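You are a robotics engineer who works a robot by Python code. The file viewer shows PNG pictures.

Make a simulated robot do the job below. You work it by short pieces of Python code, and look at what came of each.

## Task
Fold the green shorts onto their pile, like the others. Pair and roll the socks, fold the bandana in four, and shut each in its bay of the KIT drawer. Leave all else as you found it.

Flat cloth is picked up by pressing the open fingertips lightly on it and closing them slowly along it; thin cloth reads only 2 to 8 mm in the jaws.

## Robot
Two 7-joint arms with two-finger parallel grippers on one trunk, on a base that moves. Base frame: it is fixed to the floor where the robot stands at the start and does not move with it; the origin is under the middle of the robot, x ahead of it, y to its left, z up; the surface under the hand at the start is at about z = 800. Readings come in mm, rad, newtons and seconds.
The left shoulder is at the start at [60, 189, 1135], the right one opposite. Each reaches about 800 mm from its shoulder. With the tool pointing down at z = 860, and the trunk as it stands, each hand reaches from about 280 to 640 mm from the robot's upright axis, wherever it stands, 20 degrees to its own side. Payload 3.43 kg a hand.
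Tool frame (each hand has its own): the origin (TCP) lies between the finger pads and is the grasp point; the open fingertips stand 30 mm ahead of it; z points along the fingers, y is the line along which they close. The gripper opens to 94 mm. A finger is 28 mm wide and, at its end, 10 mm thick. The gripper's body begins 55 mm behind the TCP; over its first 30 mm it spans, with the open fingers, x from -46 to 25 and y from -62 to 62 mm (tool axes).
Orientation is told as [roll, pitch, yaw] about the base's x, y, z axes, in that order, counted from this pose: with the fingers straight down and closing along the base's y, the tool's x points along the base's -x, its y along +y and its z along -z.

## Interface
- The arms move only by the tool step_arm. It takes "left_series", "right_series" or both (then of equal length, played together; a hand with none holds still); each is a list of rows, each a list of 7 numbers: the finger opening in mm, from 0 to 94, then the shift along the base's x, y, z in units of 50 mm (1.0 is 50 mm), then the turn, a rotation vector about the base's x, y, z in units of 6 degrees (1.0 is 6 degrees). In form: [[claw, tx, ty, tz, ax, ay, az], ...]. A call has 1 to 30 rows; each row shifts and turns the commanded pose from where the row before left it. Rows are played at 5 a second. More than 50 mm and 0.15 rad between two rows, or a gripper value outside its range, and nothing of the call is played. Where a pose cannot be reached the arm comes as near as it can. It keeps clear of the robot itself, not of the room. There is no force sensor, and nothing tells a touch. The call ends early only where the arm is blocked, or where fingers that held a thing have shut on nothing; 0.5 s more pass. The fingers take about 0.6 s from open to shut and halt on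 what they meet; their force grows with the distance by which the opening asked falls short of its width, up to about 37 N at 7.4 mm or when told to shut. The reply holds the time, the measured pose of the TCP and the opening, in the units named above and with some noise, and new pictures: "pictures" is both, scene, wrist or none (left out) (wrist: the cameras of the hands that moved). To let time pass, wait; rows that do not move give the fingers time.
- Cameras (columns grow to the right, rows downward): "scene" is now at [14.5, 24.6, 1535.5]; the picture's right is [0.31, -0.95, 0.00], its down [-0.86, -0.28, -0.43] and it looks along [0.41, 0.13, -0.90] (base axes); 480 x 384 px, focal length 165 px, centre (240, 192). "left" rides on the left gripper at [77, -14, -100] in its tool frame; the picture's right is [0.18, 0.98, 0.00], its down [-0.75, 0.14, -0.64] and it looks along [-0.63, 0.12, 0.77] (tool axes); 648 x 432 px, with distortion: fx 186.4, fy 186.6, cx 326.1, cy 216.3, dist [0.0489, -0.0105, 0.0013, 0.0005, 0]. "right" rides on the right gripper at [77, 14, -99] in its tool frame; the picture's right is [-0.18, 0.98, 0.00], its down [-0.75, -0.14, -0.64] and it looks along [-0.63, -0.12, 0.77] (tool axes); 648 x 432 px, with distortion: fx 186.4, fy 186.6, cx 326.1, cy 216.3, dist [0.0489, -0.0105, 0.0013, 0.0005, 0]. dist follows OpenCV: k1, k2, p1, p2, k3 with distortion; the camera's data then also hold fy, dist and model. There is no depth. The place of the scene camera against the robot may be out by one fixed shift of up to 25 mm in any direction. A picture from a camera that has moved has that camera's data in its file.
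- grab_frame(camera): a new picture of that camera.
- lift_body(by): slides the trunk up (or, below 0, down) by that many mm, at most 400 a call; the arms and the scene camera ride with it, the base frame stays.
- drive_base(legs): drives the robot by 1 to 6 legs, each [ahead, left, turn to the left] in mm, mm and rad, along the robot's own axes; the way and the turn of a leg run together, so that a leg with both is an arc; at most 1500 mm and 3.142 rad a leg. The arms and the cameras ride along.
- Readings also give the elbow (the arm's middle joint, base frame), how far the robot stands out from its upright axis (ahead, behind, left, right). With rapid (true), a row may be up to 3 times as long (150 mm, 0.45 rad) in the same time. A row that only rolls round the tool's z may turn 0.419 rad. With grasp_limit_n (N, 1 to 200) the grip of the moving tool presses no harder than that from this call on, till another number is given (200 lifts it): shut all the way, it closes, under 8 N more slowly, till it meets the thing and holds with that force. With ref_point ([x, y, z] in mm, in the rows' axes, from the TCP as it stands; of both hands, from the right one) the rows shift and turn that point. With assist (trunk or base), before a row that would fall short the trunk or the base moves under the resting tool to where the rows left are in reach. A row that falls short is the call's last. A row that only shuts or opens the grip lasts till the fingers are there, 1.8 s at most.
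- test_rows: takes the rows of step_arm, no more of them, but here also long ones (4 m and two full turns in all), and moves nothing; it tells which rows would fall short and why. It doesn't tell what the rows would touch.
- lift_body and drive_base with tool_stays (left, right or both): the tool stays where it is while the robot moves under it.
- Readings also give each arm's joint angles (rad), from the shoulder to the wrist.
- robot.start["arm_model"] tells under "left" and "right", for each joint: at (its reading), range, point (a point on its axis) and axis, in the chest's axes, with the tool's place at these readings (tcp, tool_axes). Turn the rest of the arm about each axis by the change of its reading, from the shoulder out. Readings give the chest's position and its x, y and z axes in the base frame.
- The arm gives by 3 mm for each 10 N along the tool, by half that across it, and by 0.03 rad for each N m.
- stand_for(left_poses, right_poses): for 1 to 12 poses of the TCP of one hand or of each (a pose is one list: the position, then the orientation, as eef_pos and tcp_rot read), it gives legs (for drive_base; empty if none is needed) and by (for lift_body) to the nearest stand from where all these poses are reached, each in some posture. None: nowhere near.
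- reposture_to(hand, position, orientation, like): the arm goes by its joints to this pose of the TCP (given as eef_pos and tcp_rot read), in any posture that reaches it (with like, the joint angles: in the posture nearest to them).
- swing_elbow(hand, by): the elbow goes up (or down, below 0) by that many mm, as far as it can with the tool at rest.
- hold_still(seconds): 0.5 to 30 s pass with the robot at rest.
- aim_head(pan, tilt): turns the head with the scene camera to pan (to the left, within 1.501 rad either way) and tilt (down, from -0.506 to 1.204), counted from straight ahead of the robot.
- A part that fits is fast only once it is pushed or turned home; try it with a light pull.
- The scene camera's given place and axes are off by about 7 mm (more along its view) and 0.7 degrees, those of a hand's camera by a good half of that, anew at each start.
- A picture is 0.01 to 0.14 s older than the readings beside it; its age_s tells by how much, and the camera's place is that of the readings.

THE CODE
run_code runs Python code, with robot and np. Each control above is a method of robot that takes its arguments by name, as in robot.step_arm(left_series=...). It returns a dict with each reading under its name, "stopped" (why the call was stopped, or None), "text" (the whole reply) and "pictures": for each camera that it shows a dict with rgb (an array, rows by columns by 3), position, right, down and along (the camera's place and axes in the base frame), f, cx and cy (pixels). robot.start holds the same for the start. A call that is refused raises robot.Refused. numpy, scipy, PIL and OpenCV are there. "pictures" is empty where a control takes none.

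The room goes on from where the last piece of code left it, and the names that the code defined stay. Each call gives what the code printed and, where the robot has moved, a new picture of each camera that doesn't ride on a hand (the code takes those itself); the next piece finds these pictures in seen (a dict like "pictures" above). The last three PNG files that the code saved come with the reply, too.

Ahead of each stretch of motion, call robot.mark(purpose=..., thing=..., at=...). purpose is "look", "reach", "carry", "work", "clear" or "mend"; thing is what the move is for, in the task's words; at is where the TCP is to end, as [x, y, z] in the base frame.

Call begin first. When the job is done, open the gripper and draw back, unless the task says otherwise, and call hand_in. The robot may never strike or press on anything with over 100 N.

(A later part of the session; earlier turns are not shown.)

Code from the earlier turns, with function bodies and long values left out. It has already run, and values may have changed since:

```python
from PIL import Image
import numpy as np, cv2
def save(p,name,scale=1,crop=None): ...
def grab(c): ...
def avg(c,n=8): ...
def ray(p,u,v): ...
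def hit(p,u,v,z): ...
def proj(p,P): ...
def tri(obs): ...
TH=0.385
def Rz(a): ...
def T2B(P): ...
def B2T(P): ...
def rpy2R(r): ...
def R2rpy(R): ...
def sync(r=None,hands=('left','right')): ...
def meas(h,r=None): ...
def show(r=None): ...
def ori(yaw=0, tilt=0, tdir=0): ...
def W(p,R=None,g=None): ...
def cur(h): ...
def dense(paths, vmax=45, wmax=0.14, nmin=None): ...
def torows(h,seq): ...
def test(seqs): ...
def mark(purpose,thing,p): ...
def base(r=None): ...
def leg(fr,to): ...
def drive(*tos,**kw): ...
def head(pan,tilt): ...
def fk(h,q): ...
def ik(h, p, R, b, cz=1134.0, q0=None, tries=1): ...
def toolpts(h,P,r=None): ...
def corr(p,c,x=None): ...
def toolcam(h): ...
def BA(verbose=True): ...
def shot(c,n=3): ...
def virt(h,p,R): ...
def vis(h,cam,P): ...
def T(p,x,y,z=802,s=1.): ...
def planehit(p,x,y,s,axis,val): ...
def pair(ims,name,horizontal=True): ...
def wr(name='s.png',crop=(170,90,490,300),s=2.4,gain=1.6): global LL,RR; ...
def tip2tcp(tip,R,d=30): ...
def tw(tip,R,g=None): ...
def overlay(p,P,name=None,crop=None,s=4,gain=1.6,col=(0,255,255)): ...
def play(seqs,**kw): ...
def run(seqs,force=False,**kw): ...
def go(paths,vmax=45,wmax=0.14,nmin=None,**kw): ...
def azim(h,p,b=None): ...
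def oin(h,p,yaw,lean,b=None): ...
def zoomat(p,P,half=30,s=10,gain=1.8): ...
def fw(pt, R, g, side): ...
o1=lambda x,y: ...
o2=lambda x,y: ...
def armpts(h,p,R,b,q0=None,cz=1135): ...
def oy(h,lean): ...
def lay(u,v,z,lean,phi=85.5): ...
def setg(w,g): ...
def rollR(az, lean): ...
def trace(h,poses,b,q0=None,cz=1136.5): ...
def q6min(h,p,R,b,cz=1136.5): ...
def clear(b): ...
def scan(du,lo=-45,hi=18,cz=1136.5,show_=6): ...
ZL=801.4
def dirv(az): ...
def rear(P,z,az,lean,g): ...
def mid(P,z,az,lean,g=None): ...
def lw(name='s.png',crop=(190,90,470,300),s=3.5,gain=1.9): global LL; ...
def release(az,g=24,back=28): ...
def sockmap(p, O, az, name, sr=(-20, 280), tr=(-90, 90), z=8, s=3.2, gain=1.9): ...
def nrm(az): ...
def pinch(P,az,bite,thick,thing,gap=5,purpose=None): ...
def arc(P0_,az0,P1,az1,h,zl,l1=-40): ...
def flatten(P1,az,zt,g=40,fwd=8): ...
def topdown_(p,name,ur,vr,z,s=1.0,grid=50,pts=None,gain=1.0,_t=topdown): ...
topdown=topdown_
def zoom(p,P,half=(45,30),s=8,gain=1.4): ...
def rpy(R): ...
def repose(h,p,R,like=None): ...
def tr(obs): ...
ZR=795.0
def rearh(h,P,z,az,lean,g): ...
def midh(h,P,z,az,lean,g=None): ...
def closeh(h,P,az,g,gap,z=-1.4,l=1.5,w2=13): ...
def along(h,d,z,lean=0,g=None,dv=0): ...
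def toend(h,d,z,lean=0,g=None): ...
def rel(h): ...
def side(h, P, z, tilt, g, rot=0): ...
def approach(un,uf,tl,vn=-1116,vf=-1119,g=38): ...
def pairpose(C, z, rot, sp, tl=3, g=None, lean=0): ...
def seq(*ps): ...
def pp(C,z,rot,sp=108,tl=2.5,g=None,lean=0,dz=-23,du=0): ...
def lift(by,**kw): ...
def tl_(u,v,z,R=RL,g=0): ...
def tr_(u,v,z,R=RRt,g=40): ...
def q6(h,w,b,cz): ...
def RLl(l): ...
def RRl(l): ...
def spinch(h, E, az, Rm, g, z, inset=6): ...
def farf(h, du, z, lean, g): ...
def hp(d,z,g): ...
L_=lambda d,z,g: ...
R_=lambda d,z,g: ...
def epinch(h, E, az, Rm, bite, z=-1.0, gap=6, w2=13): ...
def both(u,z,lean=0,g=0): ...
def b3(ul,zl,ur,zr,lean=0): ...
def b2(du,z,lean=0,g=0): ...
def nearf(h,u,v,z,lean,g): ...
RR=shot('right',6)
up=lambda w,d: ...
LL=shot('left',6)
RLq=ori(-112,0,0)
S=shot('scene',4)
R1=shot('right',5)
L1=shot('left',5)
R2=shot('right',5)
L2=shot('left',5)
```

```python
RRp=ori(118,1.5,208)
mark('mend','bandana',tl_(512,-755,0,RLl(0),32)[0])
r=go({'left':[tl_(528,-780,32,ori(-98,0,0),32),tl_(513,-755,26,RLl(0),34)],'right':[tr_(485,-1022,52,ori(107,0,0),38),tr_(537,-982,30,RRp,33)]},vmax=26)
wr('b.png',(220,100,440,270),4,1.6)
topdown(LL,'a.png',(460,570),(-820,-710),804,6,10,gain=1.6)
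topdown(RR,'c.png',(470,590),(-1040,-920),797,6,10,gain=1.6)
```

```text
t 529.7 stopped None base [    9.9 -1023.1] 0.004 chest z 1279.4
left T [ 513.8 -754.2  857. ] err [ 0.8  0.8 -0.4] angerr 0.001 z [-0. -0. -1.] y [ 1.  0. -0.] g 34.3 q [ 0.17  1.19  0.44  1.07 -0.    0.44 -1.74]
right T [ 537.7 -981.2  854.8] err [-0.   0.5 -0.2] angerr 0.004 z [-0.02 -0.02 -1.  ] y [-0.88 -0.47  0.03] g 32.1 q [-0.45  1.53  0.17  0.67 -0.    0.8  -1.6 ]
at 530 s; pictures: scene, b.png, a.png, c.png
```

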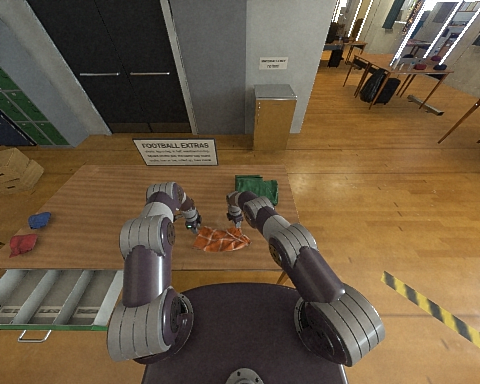

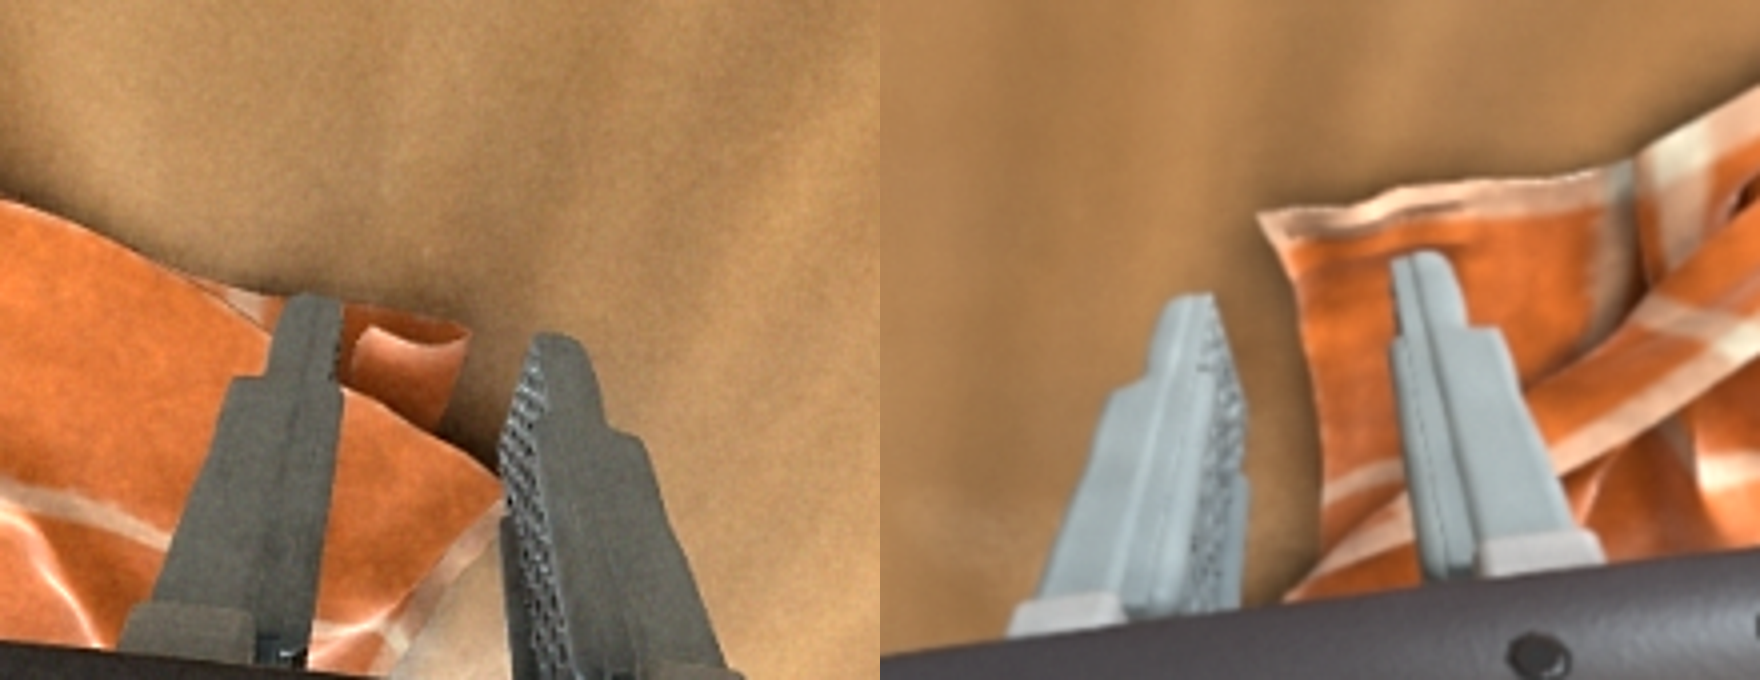

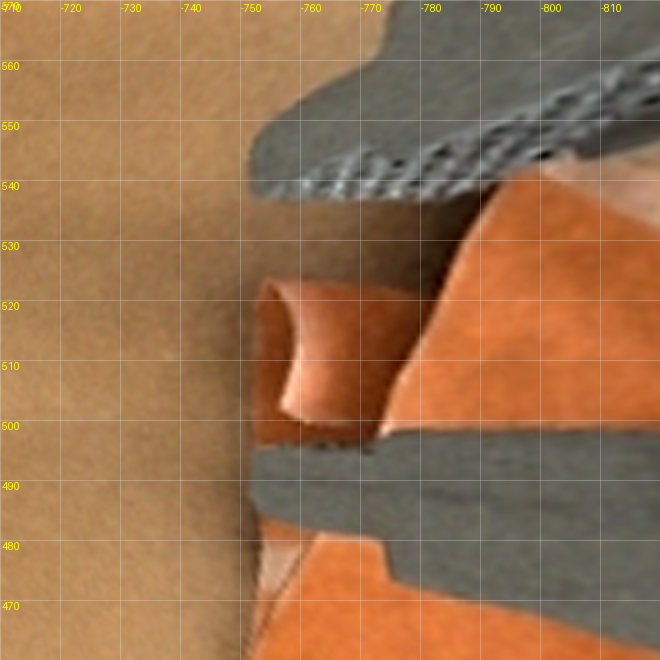

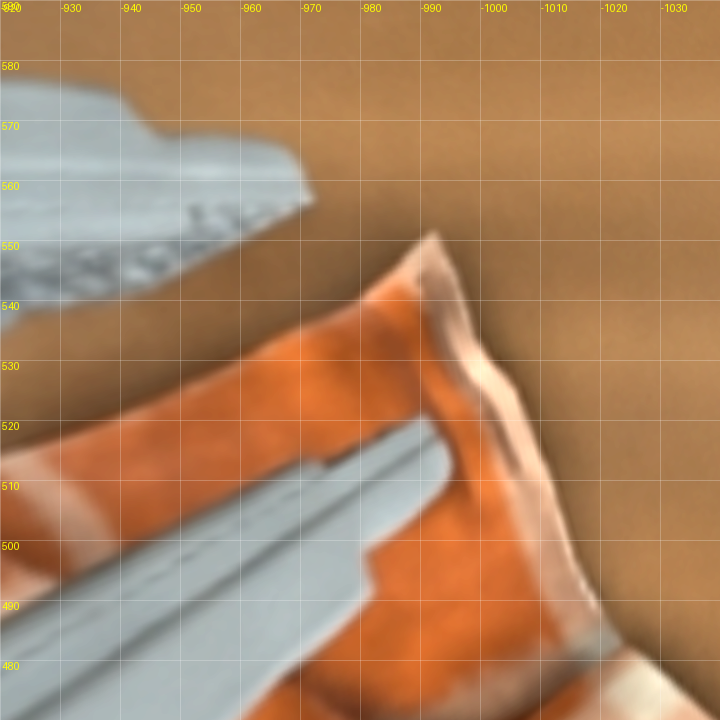

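```python
RLp=ori(-90,1.5,180);RRp=ori(115,1.5,205)
dnL,clL=epinch('left',(523.5,-756.5),180,RLp,26,z=-1.0,gap=7)
dnR,clR=epinch('right',(540,-978),205,RRp,26,z=-1.2,gap=7)
r=go({'left':dnL,'right':dnR},vmax=[16,7])
r=go({'left':clL+[up(clL[-1],[4,0,26])],'right':clR+[up(clR[-1],[0,-8,26])]},vmax=14,nmin=[4,1,1,2])
wr('b.png',(200,100,460,280),3.4,1.6)
S=shot('scene',4)
topdown(S,'c.png',(330,620),(-1150,-700),802,2,50,gain=1.3)
```

```text
t 530.9 stopped None base [    9.9 -1023.1] 0.004 chest z 1279.7
left T [ 515.4 -756.1  832.8] err [0.6 0.4 2.4] angerr 0.003 z [-0.03 -0.   -1.  ] y [ 1.    0.   -0.03] g 34.3 q [ 0.16  1.31  0.39  0.97 -0.01  0.49 -1.73]
right T [ 532.3 -981.4  826.1] err [0.2 0.3 2.3] angerr 0.004 z [-0.02 -0.01 -1.  ] y [-0.9  -0.43  0.03] g 32.1 q [-0.46  1.66  0.13  0.58  0.    0.8  -1.55]
t 532.9 stopped None base [    9.9 -1023.1] 0.004 chest z 1279.2
left T [ 506.2 -756.1  858. ] err [0.2 0.4 0.1] angerr 0.005 z [-0.02 -0.   -1.  ] y [ 1.   -0.   -0.02] g 1.9 q [ 0.17  1.18  0.45  1.08 -0.    0.45 -1.74]
right T [ 520.9 -995.2  851.5] err [ 0.4 -0.1  0.2] angerr 0.005 z [-0.03 -0.01 -1.  ] y [-0.9  -0.43  0.03] g 2.2 q [-0.44  1.42  0.26  0.79  0.    0.69 -1.57]
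at 533 s; pictures: scene, b.png, c.png
```

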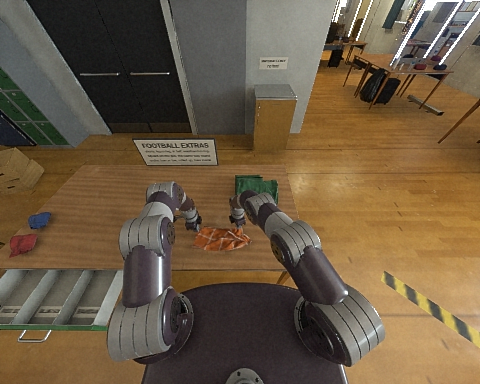

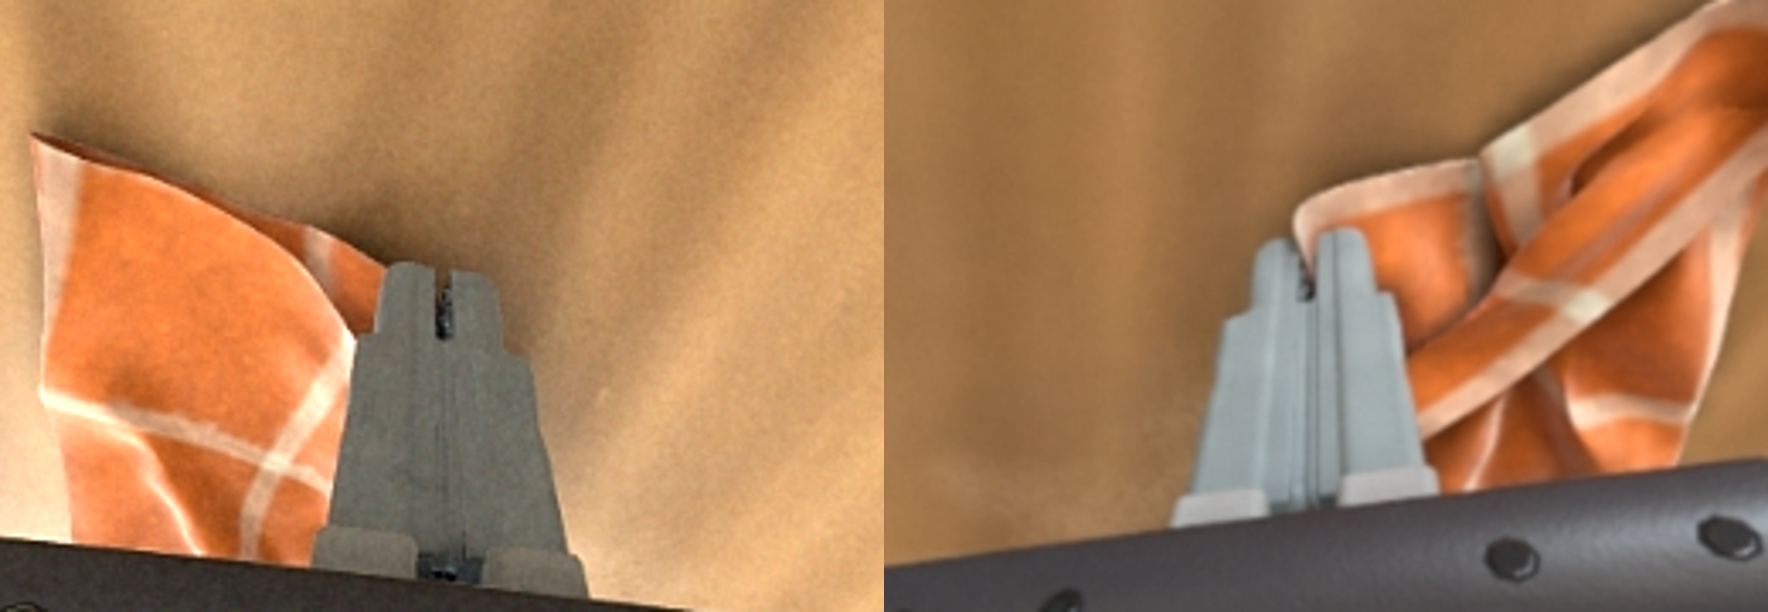

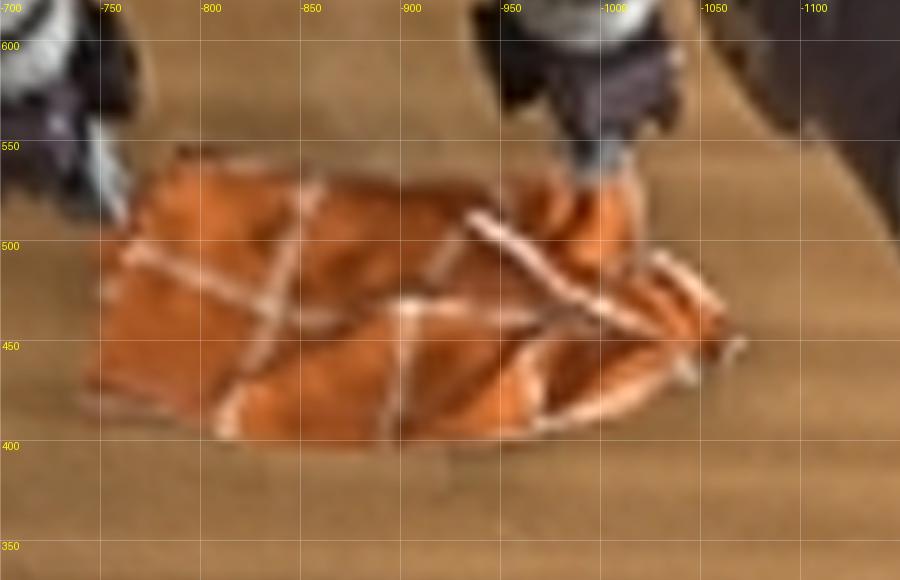

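```python
paths={'left':[tl_(490,-762,110,RLl(0),0),tl_(470,-766,190,RLl(2),0),tl_(505,-768,265,RLl(8),0),tl_(540,-768,304,RLl(13),0)],
       'right':[tr_(490,-1028,115,ori(98,0,0),0),tr_(470,-1044,205,RRl(2),0),tr_(505,-1048,283,RRl(8),0),tr_(540,-1048,322,RRl(13),0)]}
sq=dense(paths,[24,26,24,14],.12,None);print(len(sq['left']),test(sq))
mark('mend','bandana',paths['left'][-1][0])
r=run(sq)
import time; time.sleep(1.5)
S=shot('scene',3);overlay(S,None,'c.png',(165,165,285,255),9,1.3)
wr('a.png',(220,90,450,290),3.6,1.5)
```

```text
17 every row is in reach
t 536.8 stopped None base [    9.9 -1023.1] 0.004 chest z 1279.3
left T [ 535.2 -768.2 1134.8] err [ 1.9 -0.2  0.2] angerr 0.003 z [ 0.22 -0.   -0.97] y [0.97 0.   0.22] g 1.9 q [ 0.15  0.43  0.41  1.51  0.07  0.56 -1.77]
right T [  533.8 -1048.4  1146. ] err [ 0.6 -0.4 -0.2] angerr 0.004 z [ 0.23  0.   -0.97] y [-0.97 -0.   -0.23] g 2.2 q [-0.37  0.49  0.38  1.41 -0.13  0.65 -1.11]
at 538 s; pictures: scene, c.png, a.png
```

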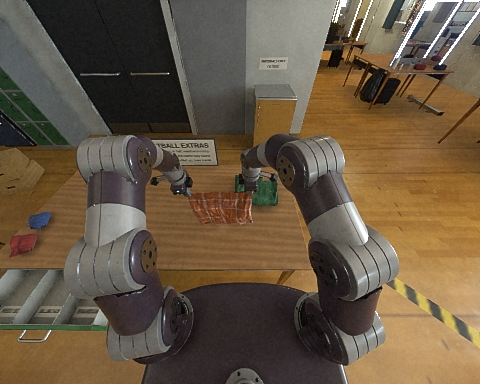

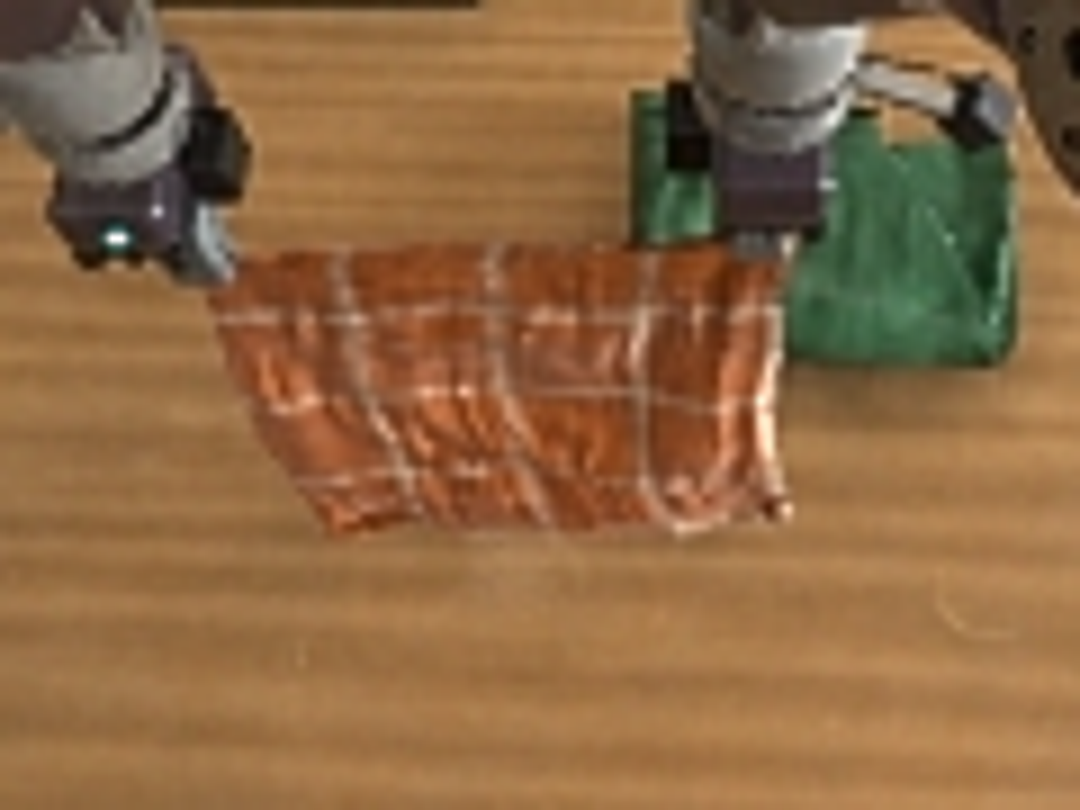

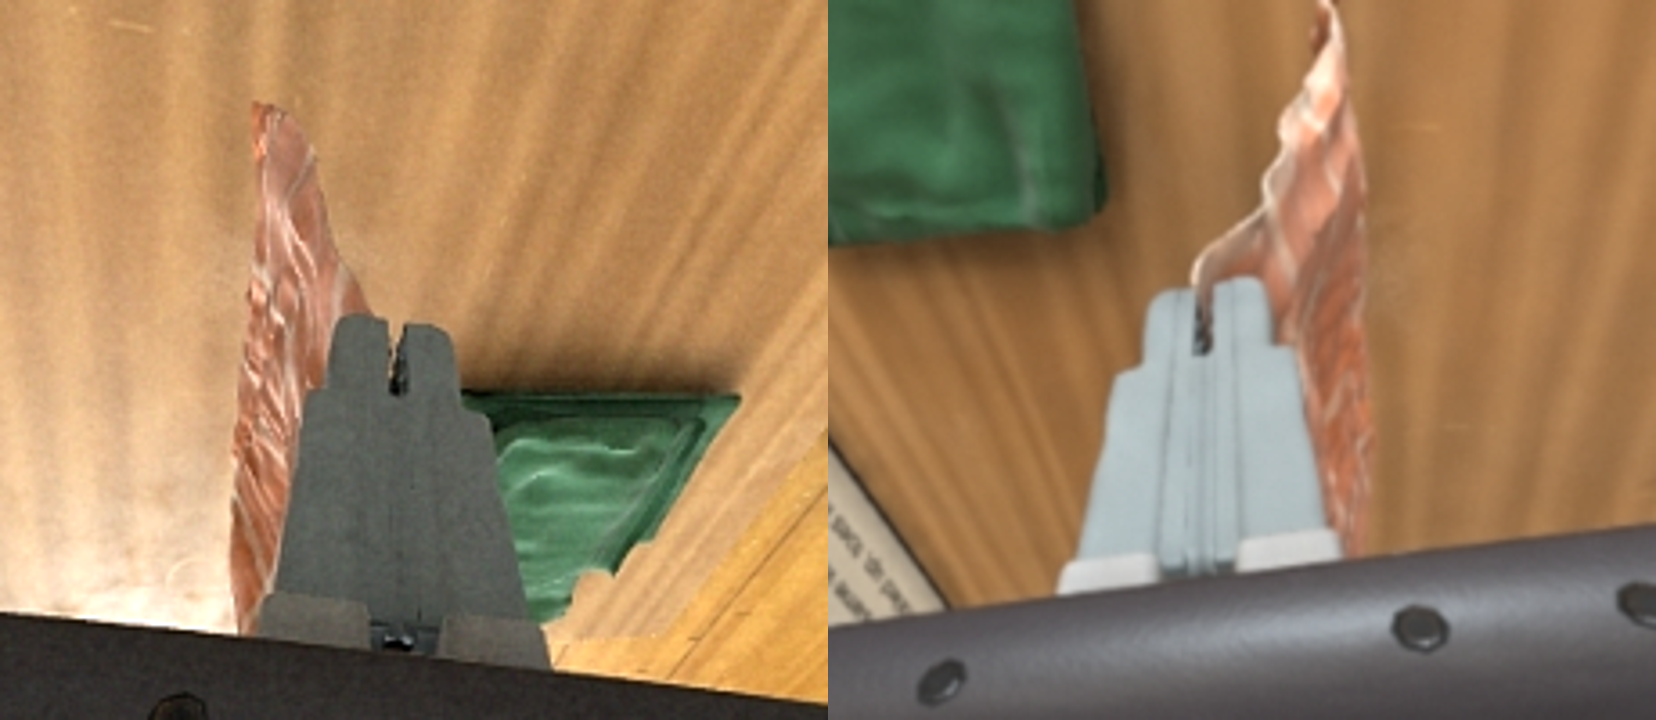

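```python
import cv2
from PIL import ImageDraw
def frontview(p,name,u0,vr,zr,s=3,grid=20,gain=1.3):
    vs=np.arange(vr[1],vr[0],-1/s);zs=np.arange(zr[1],zr[0],-1/s)
    V,Z=np.meshgrid(vs,zs);P=np.stack([np.full_like(V,u0),V,Z],-1).reshape(-1,3)
    Pb=P@Rz(TH).T;d=Pb-np.array(p['position'])
    x=d@np.array(p['right']);y=d@np.array(p['down']);w=d@np.array(p['along'])
    mx=(p['f']*x/w+p['cx']).reshape(V.shape).astype(np.float32);my=(p['f']*y/w+p['cy']).reshape(V.shape).astype(np.float32)
    im=cv2.remap(np.clip(p['rgb'].astype(np.float32)*gain,0,255),mx,my,cv2.INTER_CUBIC)
    im=Image.fromarray(np.clip(im,0,255).astype(np.uint8));dr_=ImageDraw.Draw(im,'RGBA')
    for v in range(int(np.ceil(vr[0]/grid))*grid,vr[1],grid):
        X=(vr[1]-v)*s;dr_.line([X,0,X,im.height],fill=(255,255,255,50));dr_.text((X+2,0),str(v),fill='yellow')
    for z in range(int(np.ceil(zr[0]/grid))*grid,zr[1],grid):
        Y=(zr[1]-z)*s;dr_.line([0,Y,im.width,Y],fill=(255,255,255,50));dr_.text((0,Y),str(z),fill='yellow')
    if name: im.save(name)
    return im
S=shot('scene',10)
frontview(S,'a.png',540,(-1110,-720),(760,1170),2.4)
print([np.round(proj(S,T2B(P)),1) for P in ([540,-768,1105],[540,-1048,1123])])
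```

```text
[array([188. , 194.6]), array([248.8, 191.8])]
at 538 s; pictures: a.png
```

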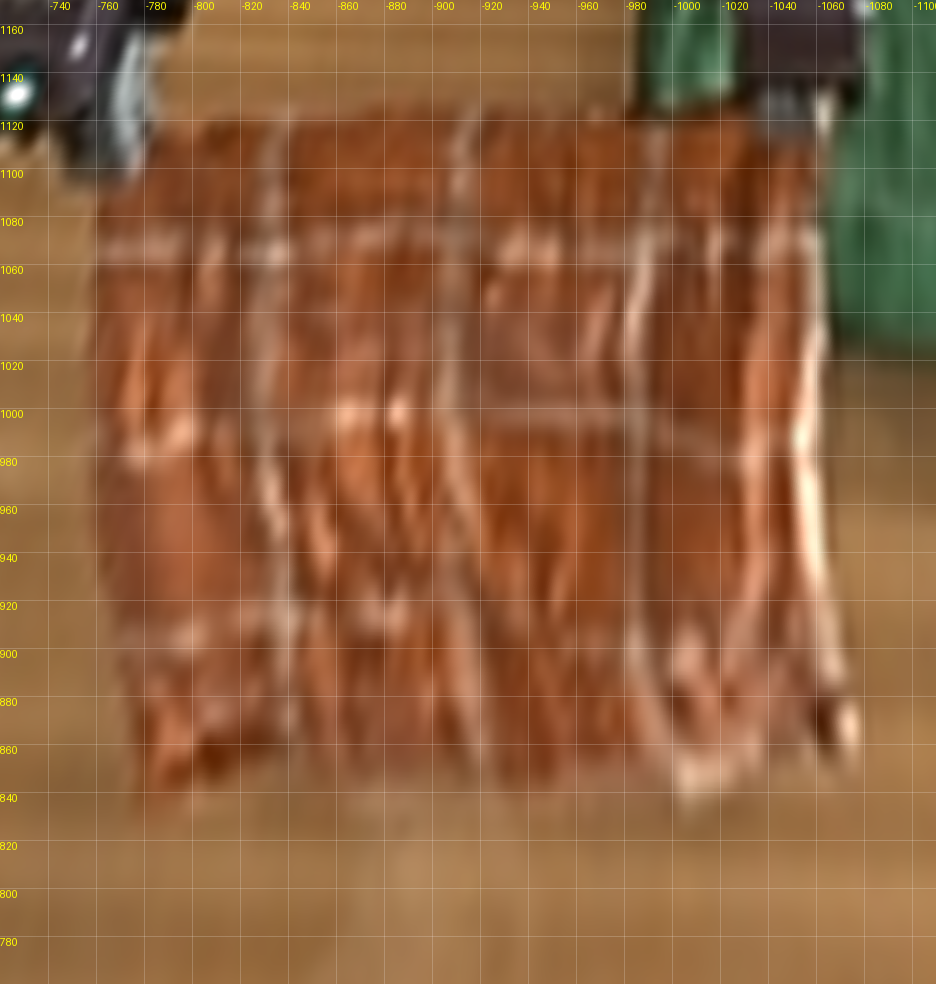

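```python
LL=shot('left',6);RR=shot('right',6);S2=shot('scene',6)
pair([overlay(LL,None,None,(260,100,340,190),9,1.6),overlay(RR,None,None,(310,70,390,160),9,1.6)],'a.png')
overlay(S2,None,'b.png',(185,200,265,235),14,1.3)
```

```text
at 538 s; pictures: a.png, b.png
```

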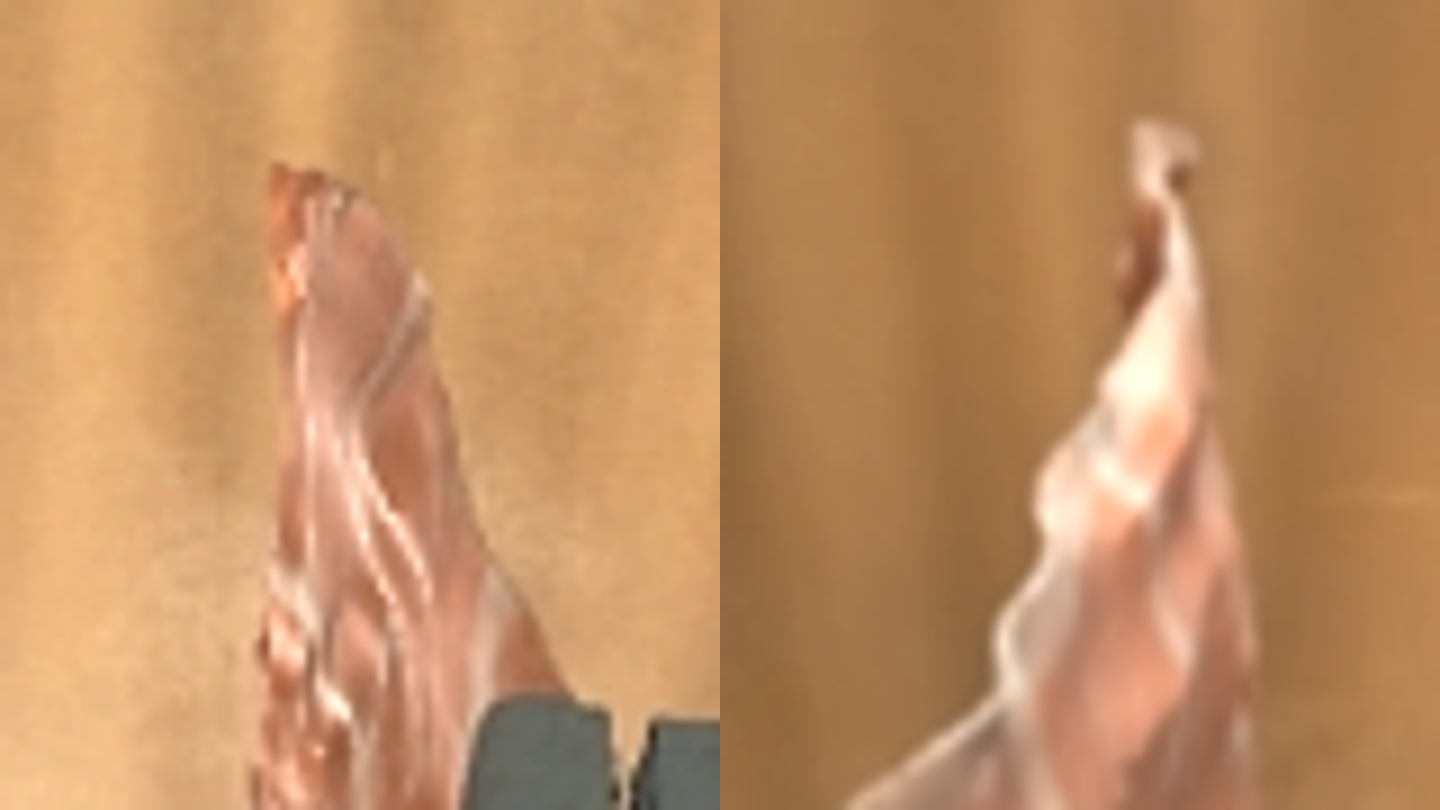

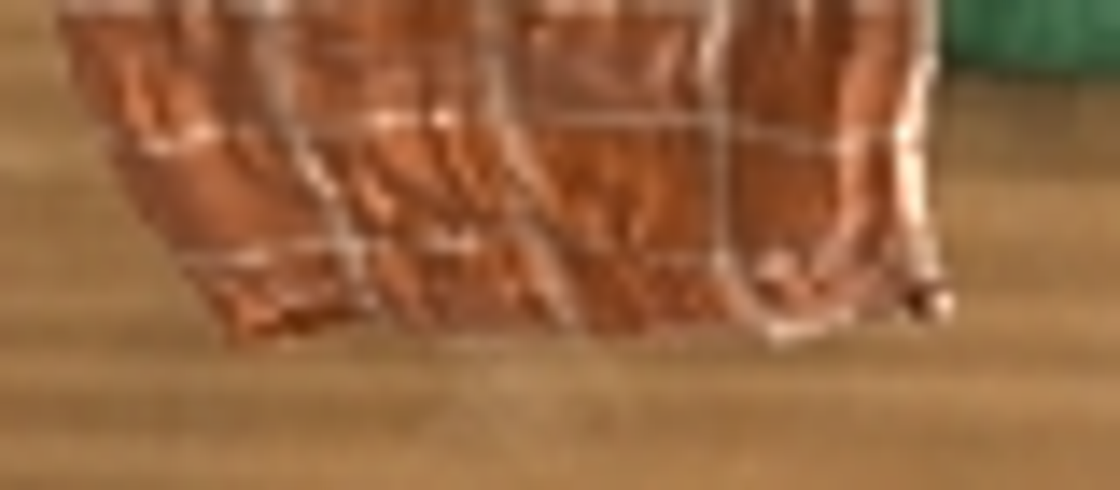

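```python
def bothh(u,z,lean=0,g=0,dz=-18,du=0): return {'left':tl_(u+du,-768,z+dz,RLl(lean),g),'right':tr_(u,-1050,z,RRl(lean),g)}
sq=dense(seq(bothh(538,305,12),bothh(518,284,10),bothh(488,258,7),bothh(432,201,3),bothh(392,156,1)),[10,12,14,18,16],.12,None);print(len(sq['left']),test(sq))
print([np.round(ik(h,sq[h][-1][0],sq[h][-1][1],base(),1279.3)[1][5],2) for h in sq])
mark('work','bandana',sq['left'][-1][0])
r=run(sq)
LL=shot('left',4);RR=shot('right',4)
pair([overlay(LL,None,None,(280,70,480,240),4,1.5),overlay(RR,None,None,(170,70,370,240),4,1.5)],'a.png')
pair([topdown(LL,None,(360,590),(-930,-720),ZL+2,3.6,20,gain=1.4),topdown(RR,None,(360,590),(-1110,-900),ZR+2,3.6,20,gain=1.4)],'c.png')
S=shot('scene',3);topdown(S,'b.png',(350,660),(-1130,-690),802,2.6,50,gain=1.4)
```

```text
17 every row is in reach
[np.float64(0.17), np.float64(0.28)]
t 542.2 stopped None base [    9.9 -1023.1] 0.004 chest z 1279.6
left T [ 392.1 -767.2  968.5] err [ 0.6  0.8 -0.9] angerr 0.005 z [ 0.02 -0.   -1.  ] y [1.   0.   0.02] g 1.9 q [ 0.2   0.53  0.71  1.72  0.05  0.16 -1.82]
right T [  392.  -1050.1   980.9] err [ 0.5 -0.1 -0.1] angerr 0.005 z [ 0.02 -0.   -1.  ] y [-1.    0.   -0.02] g 2.2 q [-0.46  0.56  0.66  1.63 -0.04  0.27 -1.06]
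at 543 s; pictures: scene, a.png, c.png, b.png
```

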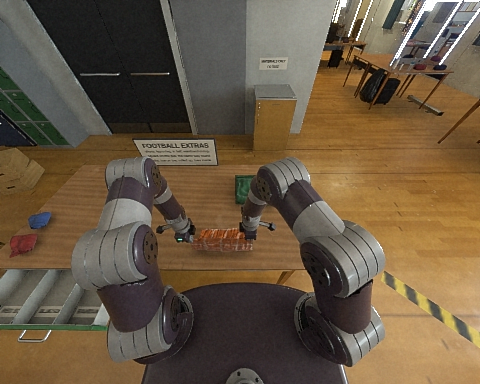

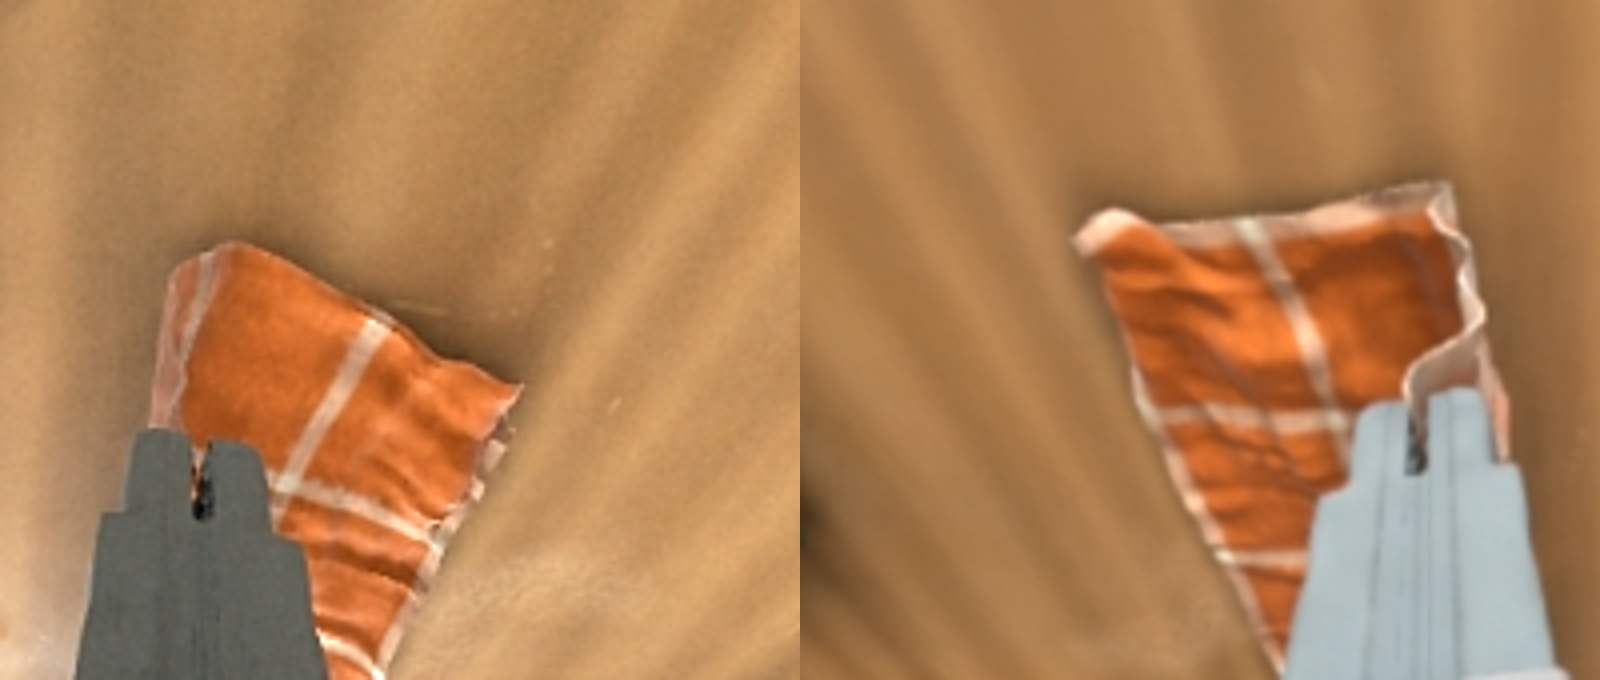

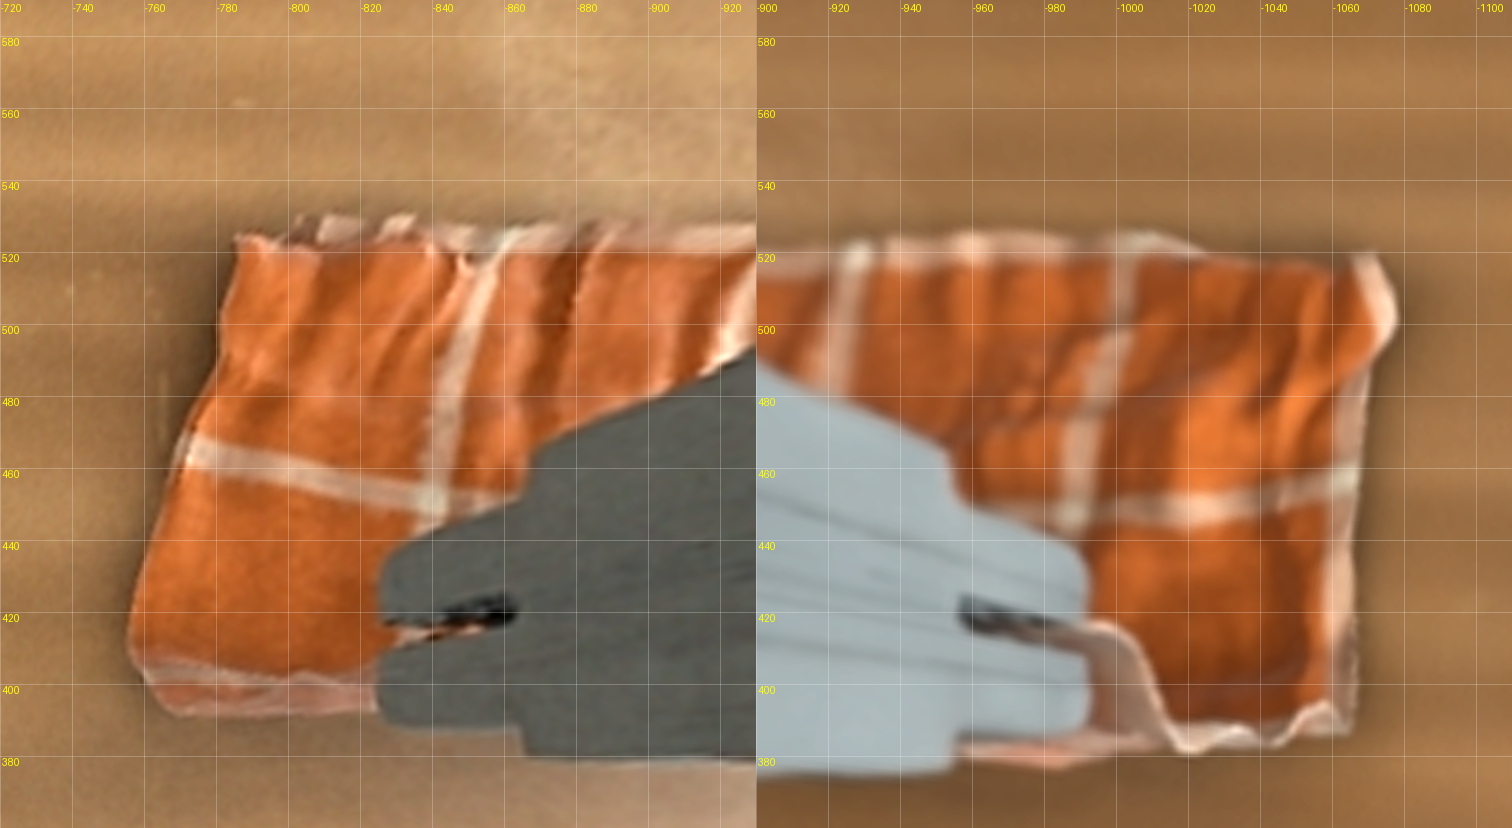

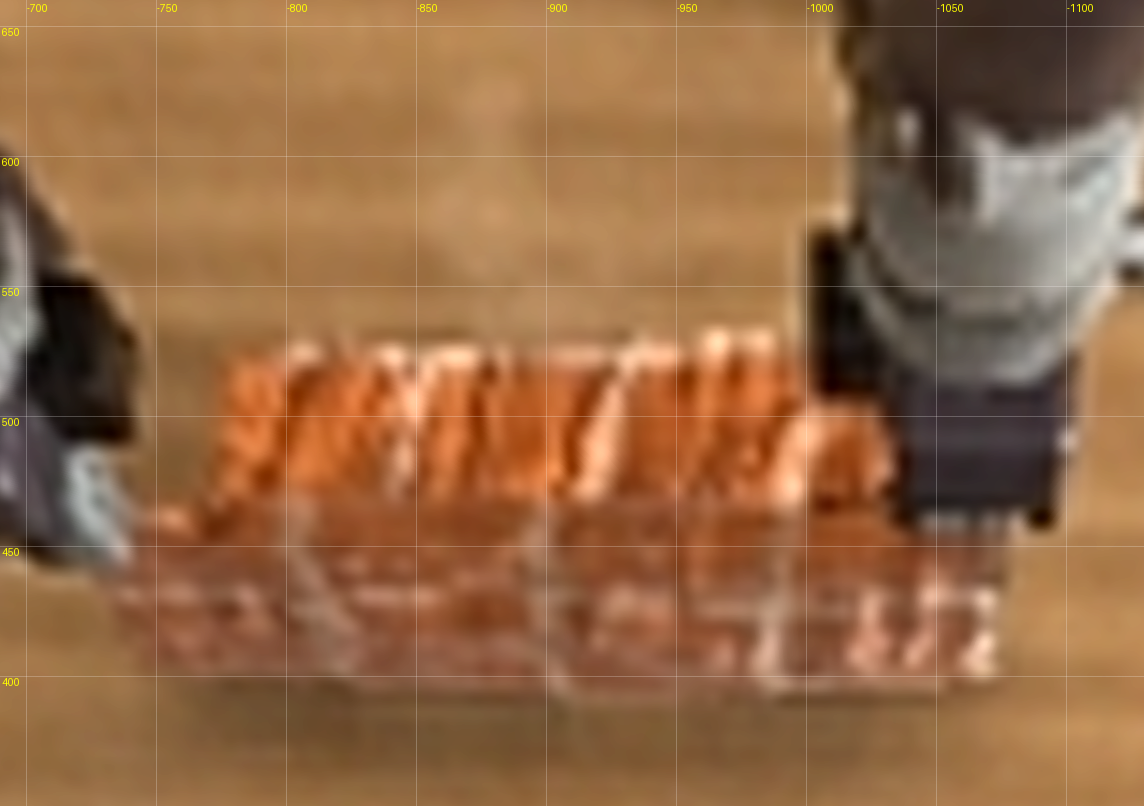

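```python
def b4(ul,zl,ur,zr,vl=-772,vr=-1052): return {'left':tl_(ul,vl,zl,RLl(0),0),'right':tr_(ur,vr,zr,RRl(0),0)}
sq=dense(seq(b4(383,121,378,139,-769,-1051),b4(392,110,388,127,-770,-1051),b4(424,84,428,98),b4(458,48,468,56),b4(482,20,495,22),b4(490,8,504,8)),[12,12,16,18,14,7],.12,None);print(len(sq['left']),test(sq))
mark('work','bandana',sq['left'][-1][0])
r=run(sq)
LL=shot('left',4);RR=shot('right',4)
pair([overlay(LL,None,None,(190,100,420,270),3.6,1.5),overlay(RR,None,None,(250,100,490,270),3.6,1.5)],'a.png')
pair([topdown(LL,None,(350,560),(-880,-730),ZL+2,4.4,20,gain=1.4),topdown(RR,None,(350,560),(-1100,-950),ZR+2,4.4,20,gain=1.4)],'c.png')
S=shot('scene',3);topdown(S,'b.png',(330,600),(-1130,-690),802,2.6,50,gain=1.4)
```

```text
19 every row is in reach
t 546.9 stopped None base [    9.9 -1023.1] 0.004 chest z 1279.4
left T [ 491.5 -772.2  839.1] err [ 1.5 -0.2 -0.3] angerr 0.005 z [ 0.  0. -1.] y [1. 0. 0.] g 1.9 q [ 0.14  1.17  0.52  1.1  -0.01  0.34 -1.7 ]
right T [  504.5 -1052.9   833.4] err [ 0.5 -0.9  0.4] angerr 0.0 z [ 0.  0. -1.] y [-1. -0.  0.] g 2.2 q [-0.35  1.31  0.42  0.94 -0.    0.48 -1.23]
at 547 s; pictures: scene, a.png, c.png, b.png
```

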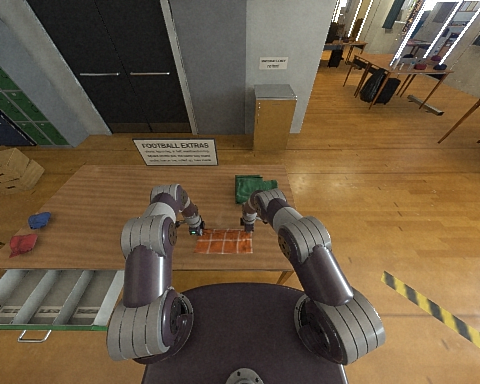

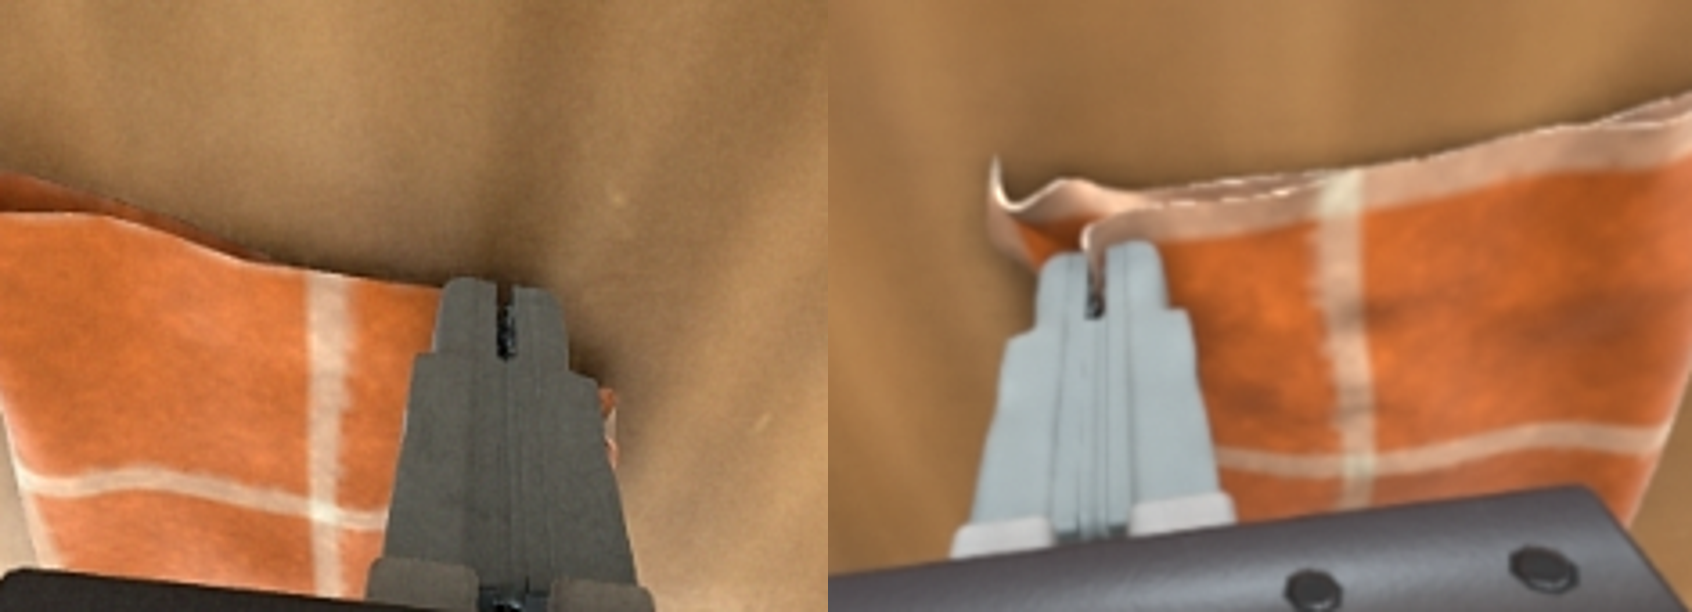

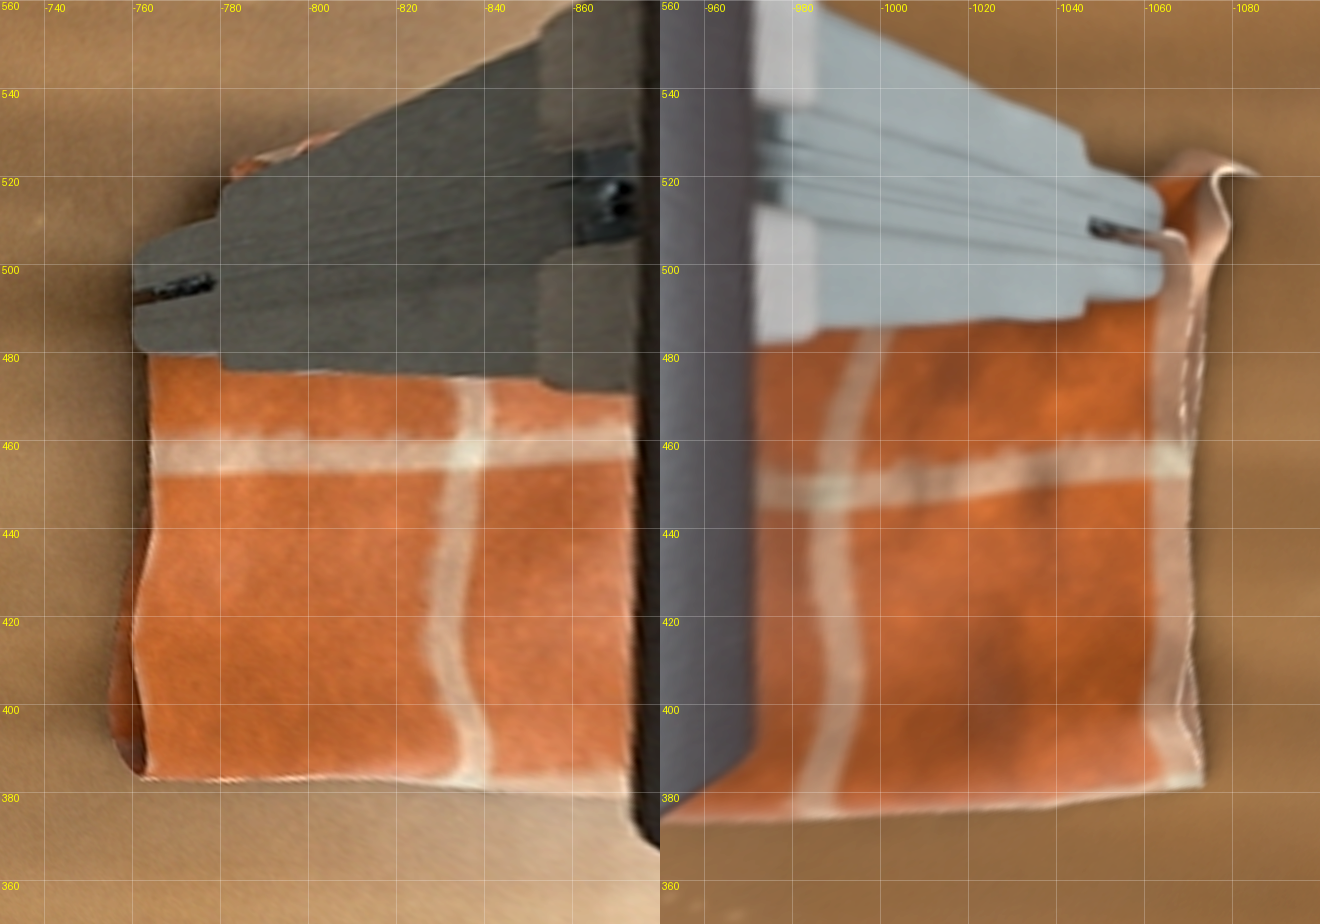

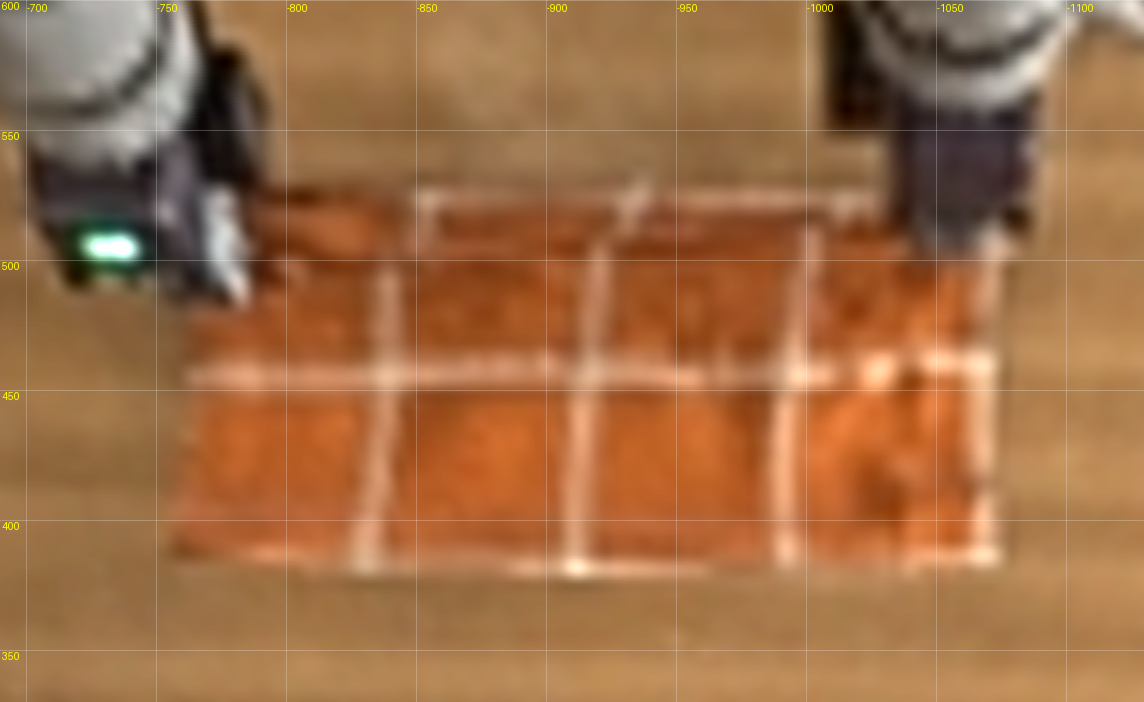

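```python
g=40
mark('clear','bandana',nearf('left',492,-776,7,0,g)[0])
r=go({'left':[tl_(491,-777,7,RLl(0),0),nearf('left',492,-776,7,0,g)],'right':[tr_(504,-1049,7,RRl(0),0),nearf('right',504,-1049,7,0,g)]},vmax=45,nmin=[2,3])
LL=shot('left',4);RR=shot('right',4)
pair([overlay(LL,None,None,(230,120,410,270),4.6,1.5),overlay(RR,None,None,(260,120,440,270),4.6,1.5)],'a.png')
pair([topdown(LL,None,(350,560),(-880,-730),ZL+2,4.4,20,gain=1.4),topdown(RR,None,(350,560),(-1100,-950),ZR+2,4.4,20,gain=1.4)],'c.png')
S=shot('scene',3);topdown(S,'b.png',(330,600),(-1130,-690),802,2.6,50,gain=1.4)
```

```text
t 548.3 stopped None base [    9.9 -1023.1] 0.004 chest z 1279.4
left T [ 513.8 -776.5  838.6] err [ 1.8 -0.5  0.2] angerr 0.003 z [-0.  0. -1.] y [ 1.  0. -0.] g 40.2 q [ 0.12  1.24  0.45  1.02 -0.01  0.43 -1.69]
right T [  524.1 -1049.5   831.6] err [ 0.1 -0.5 -0.4] angerr 0.004 z [-0. -0. -1.] y [-1. -0.  0.] g 40.5 q [-0.34  1.39  0.34  0.84 -0.    0.56 -1.23]
at 548 s; pictures: scene, a.png, c.png, b.png
```

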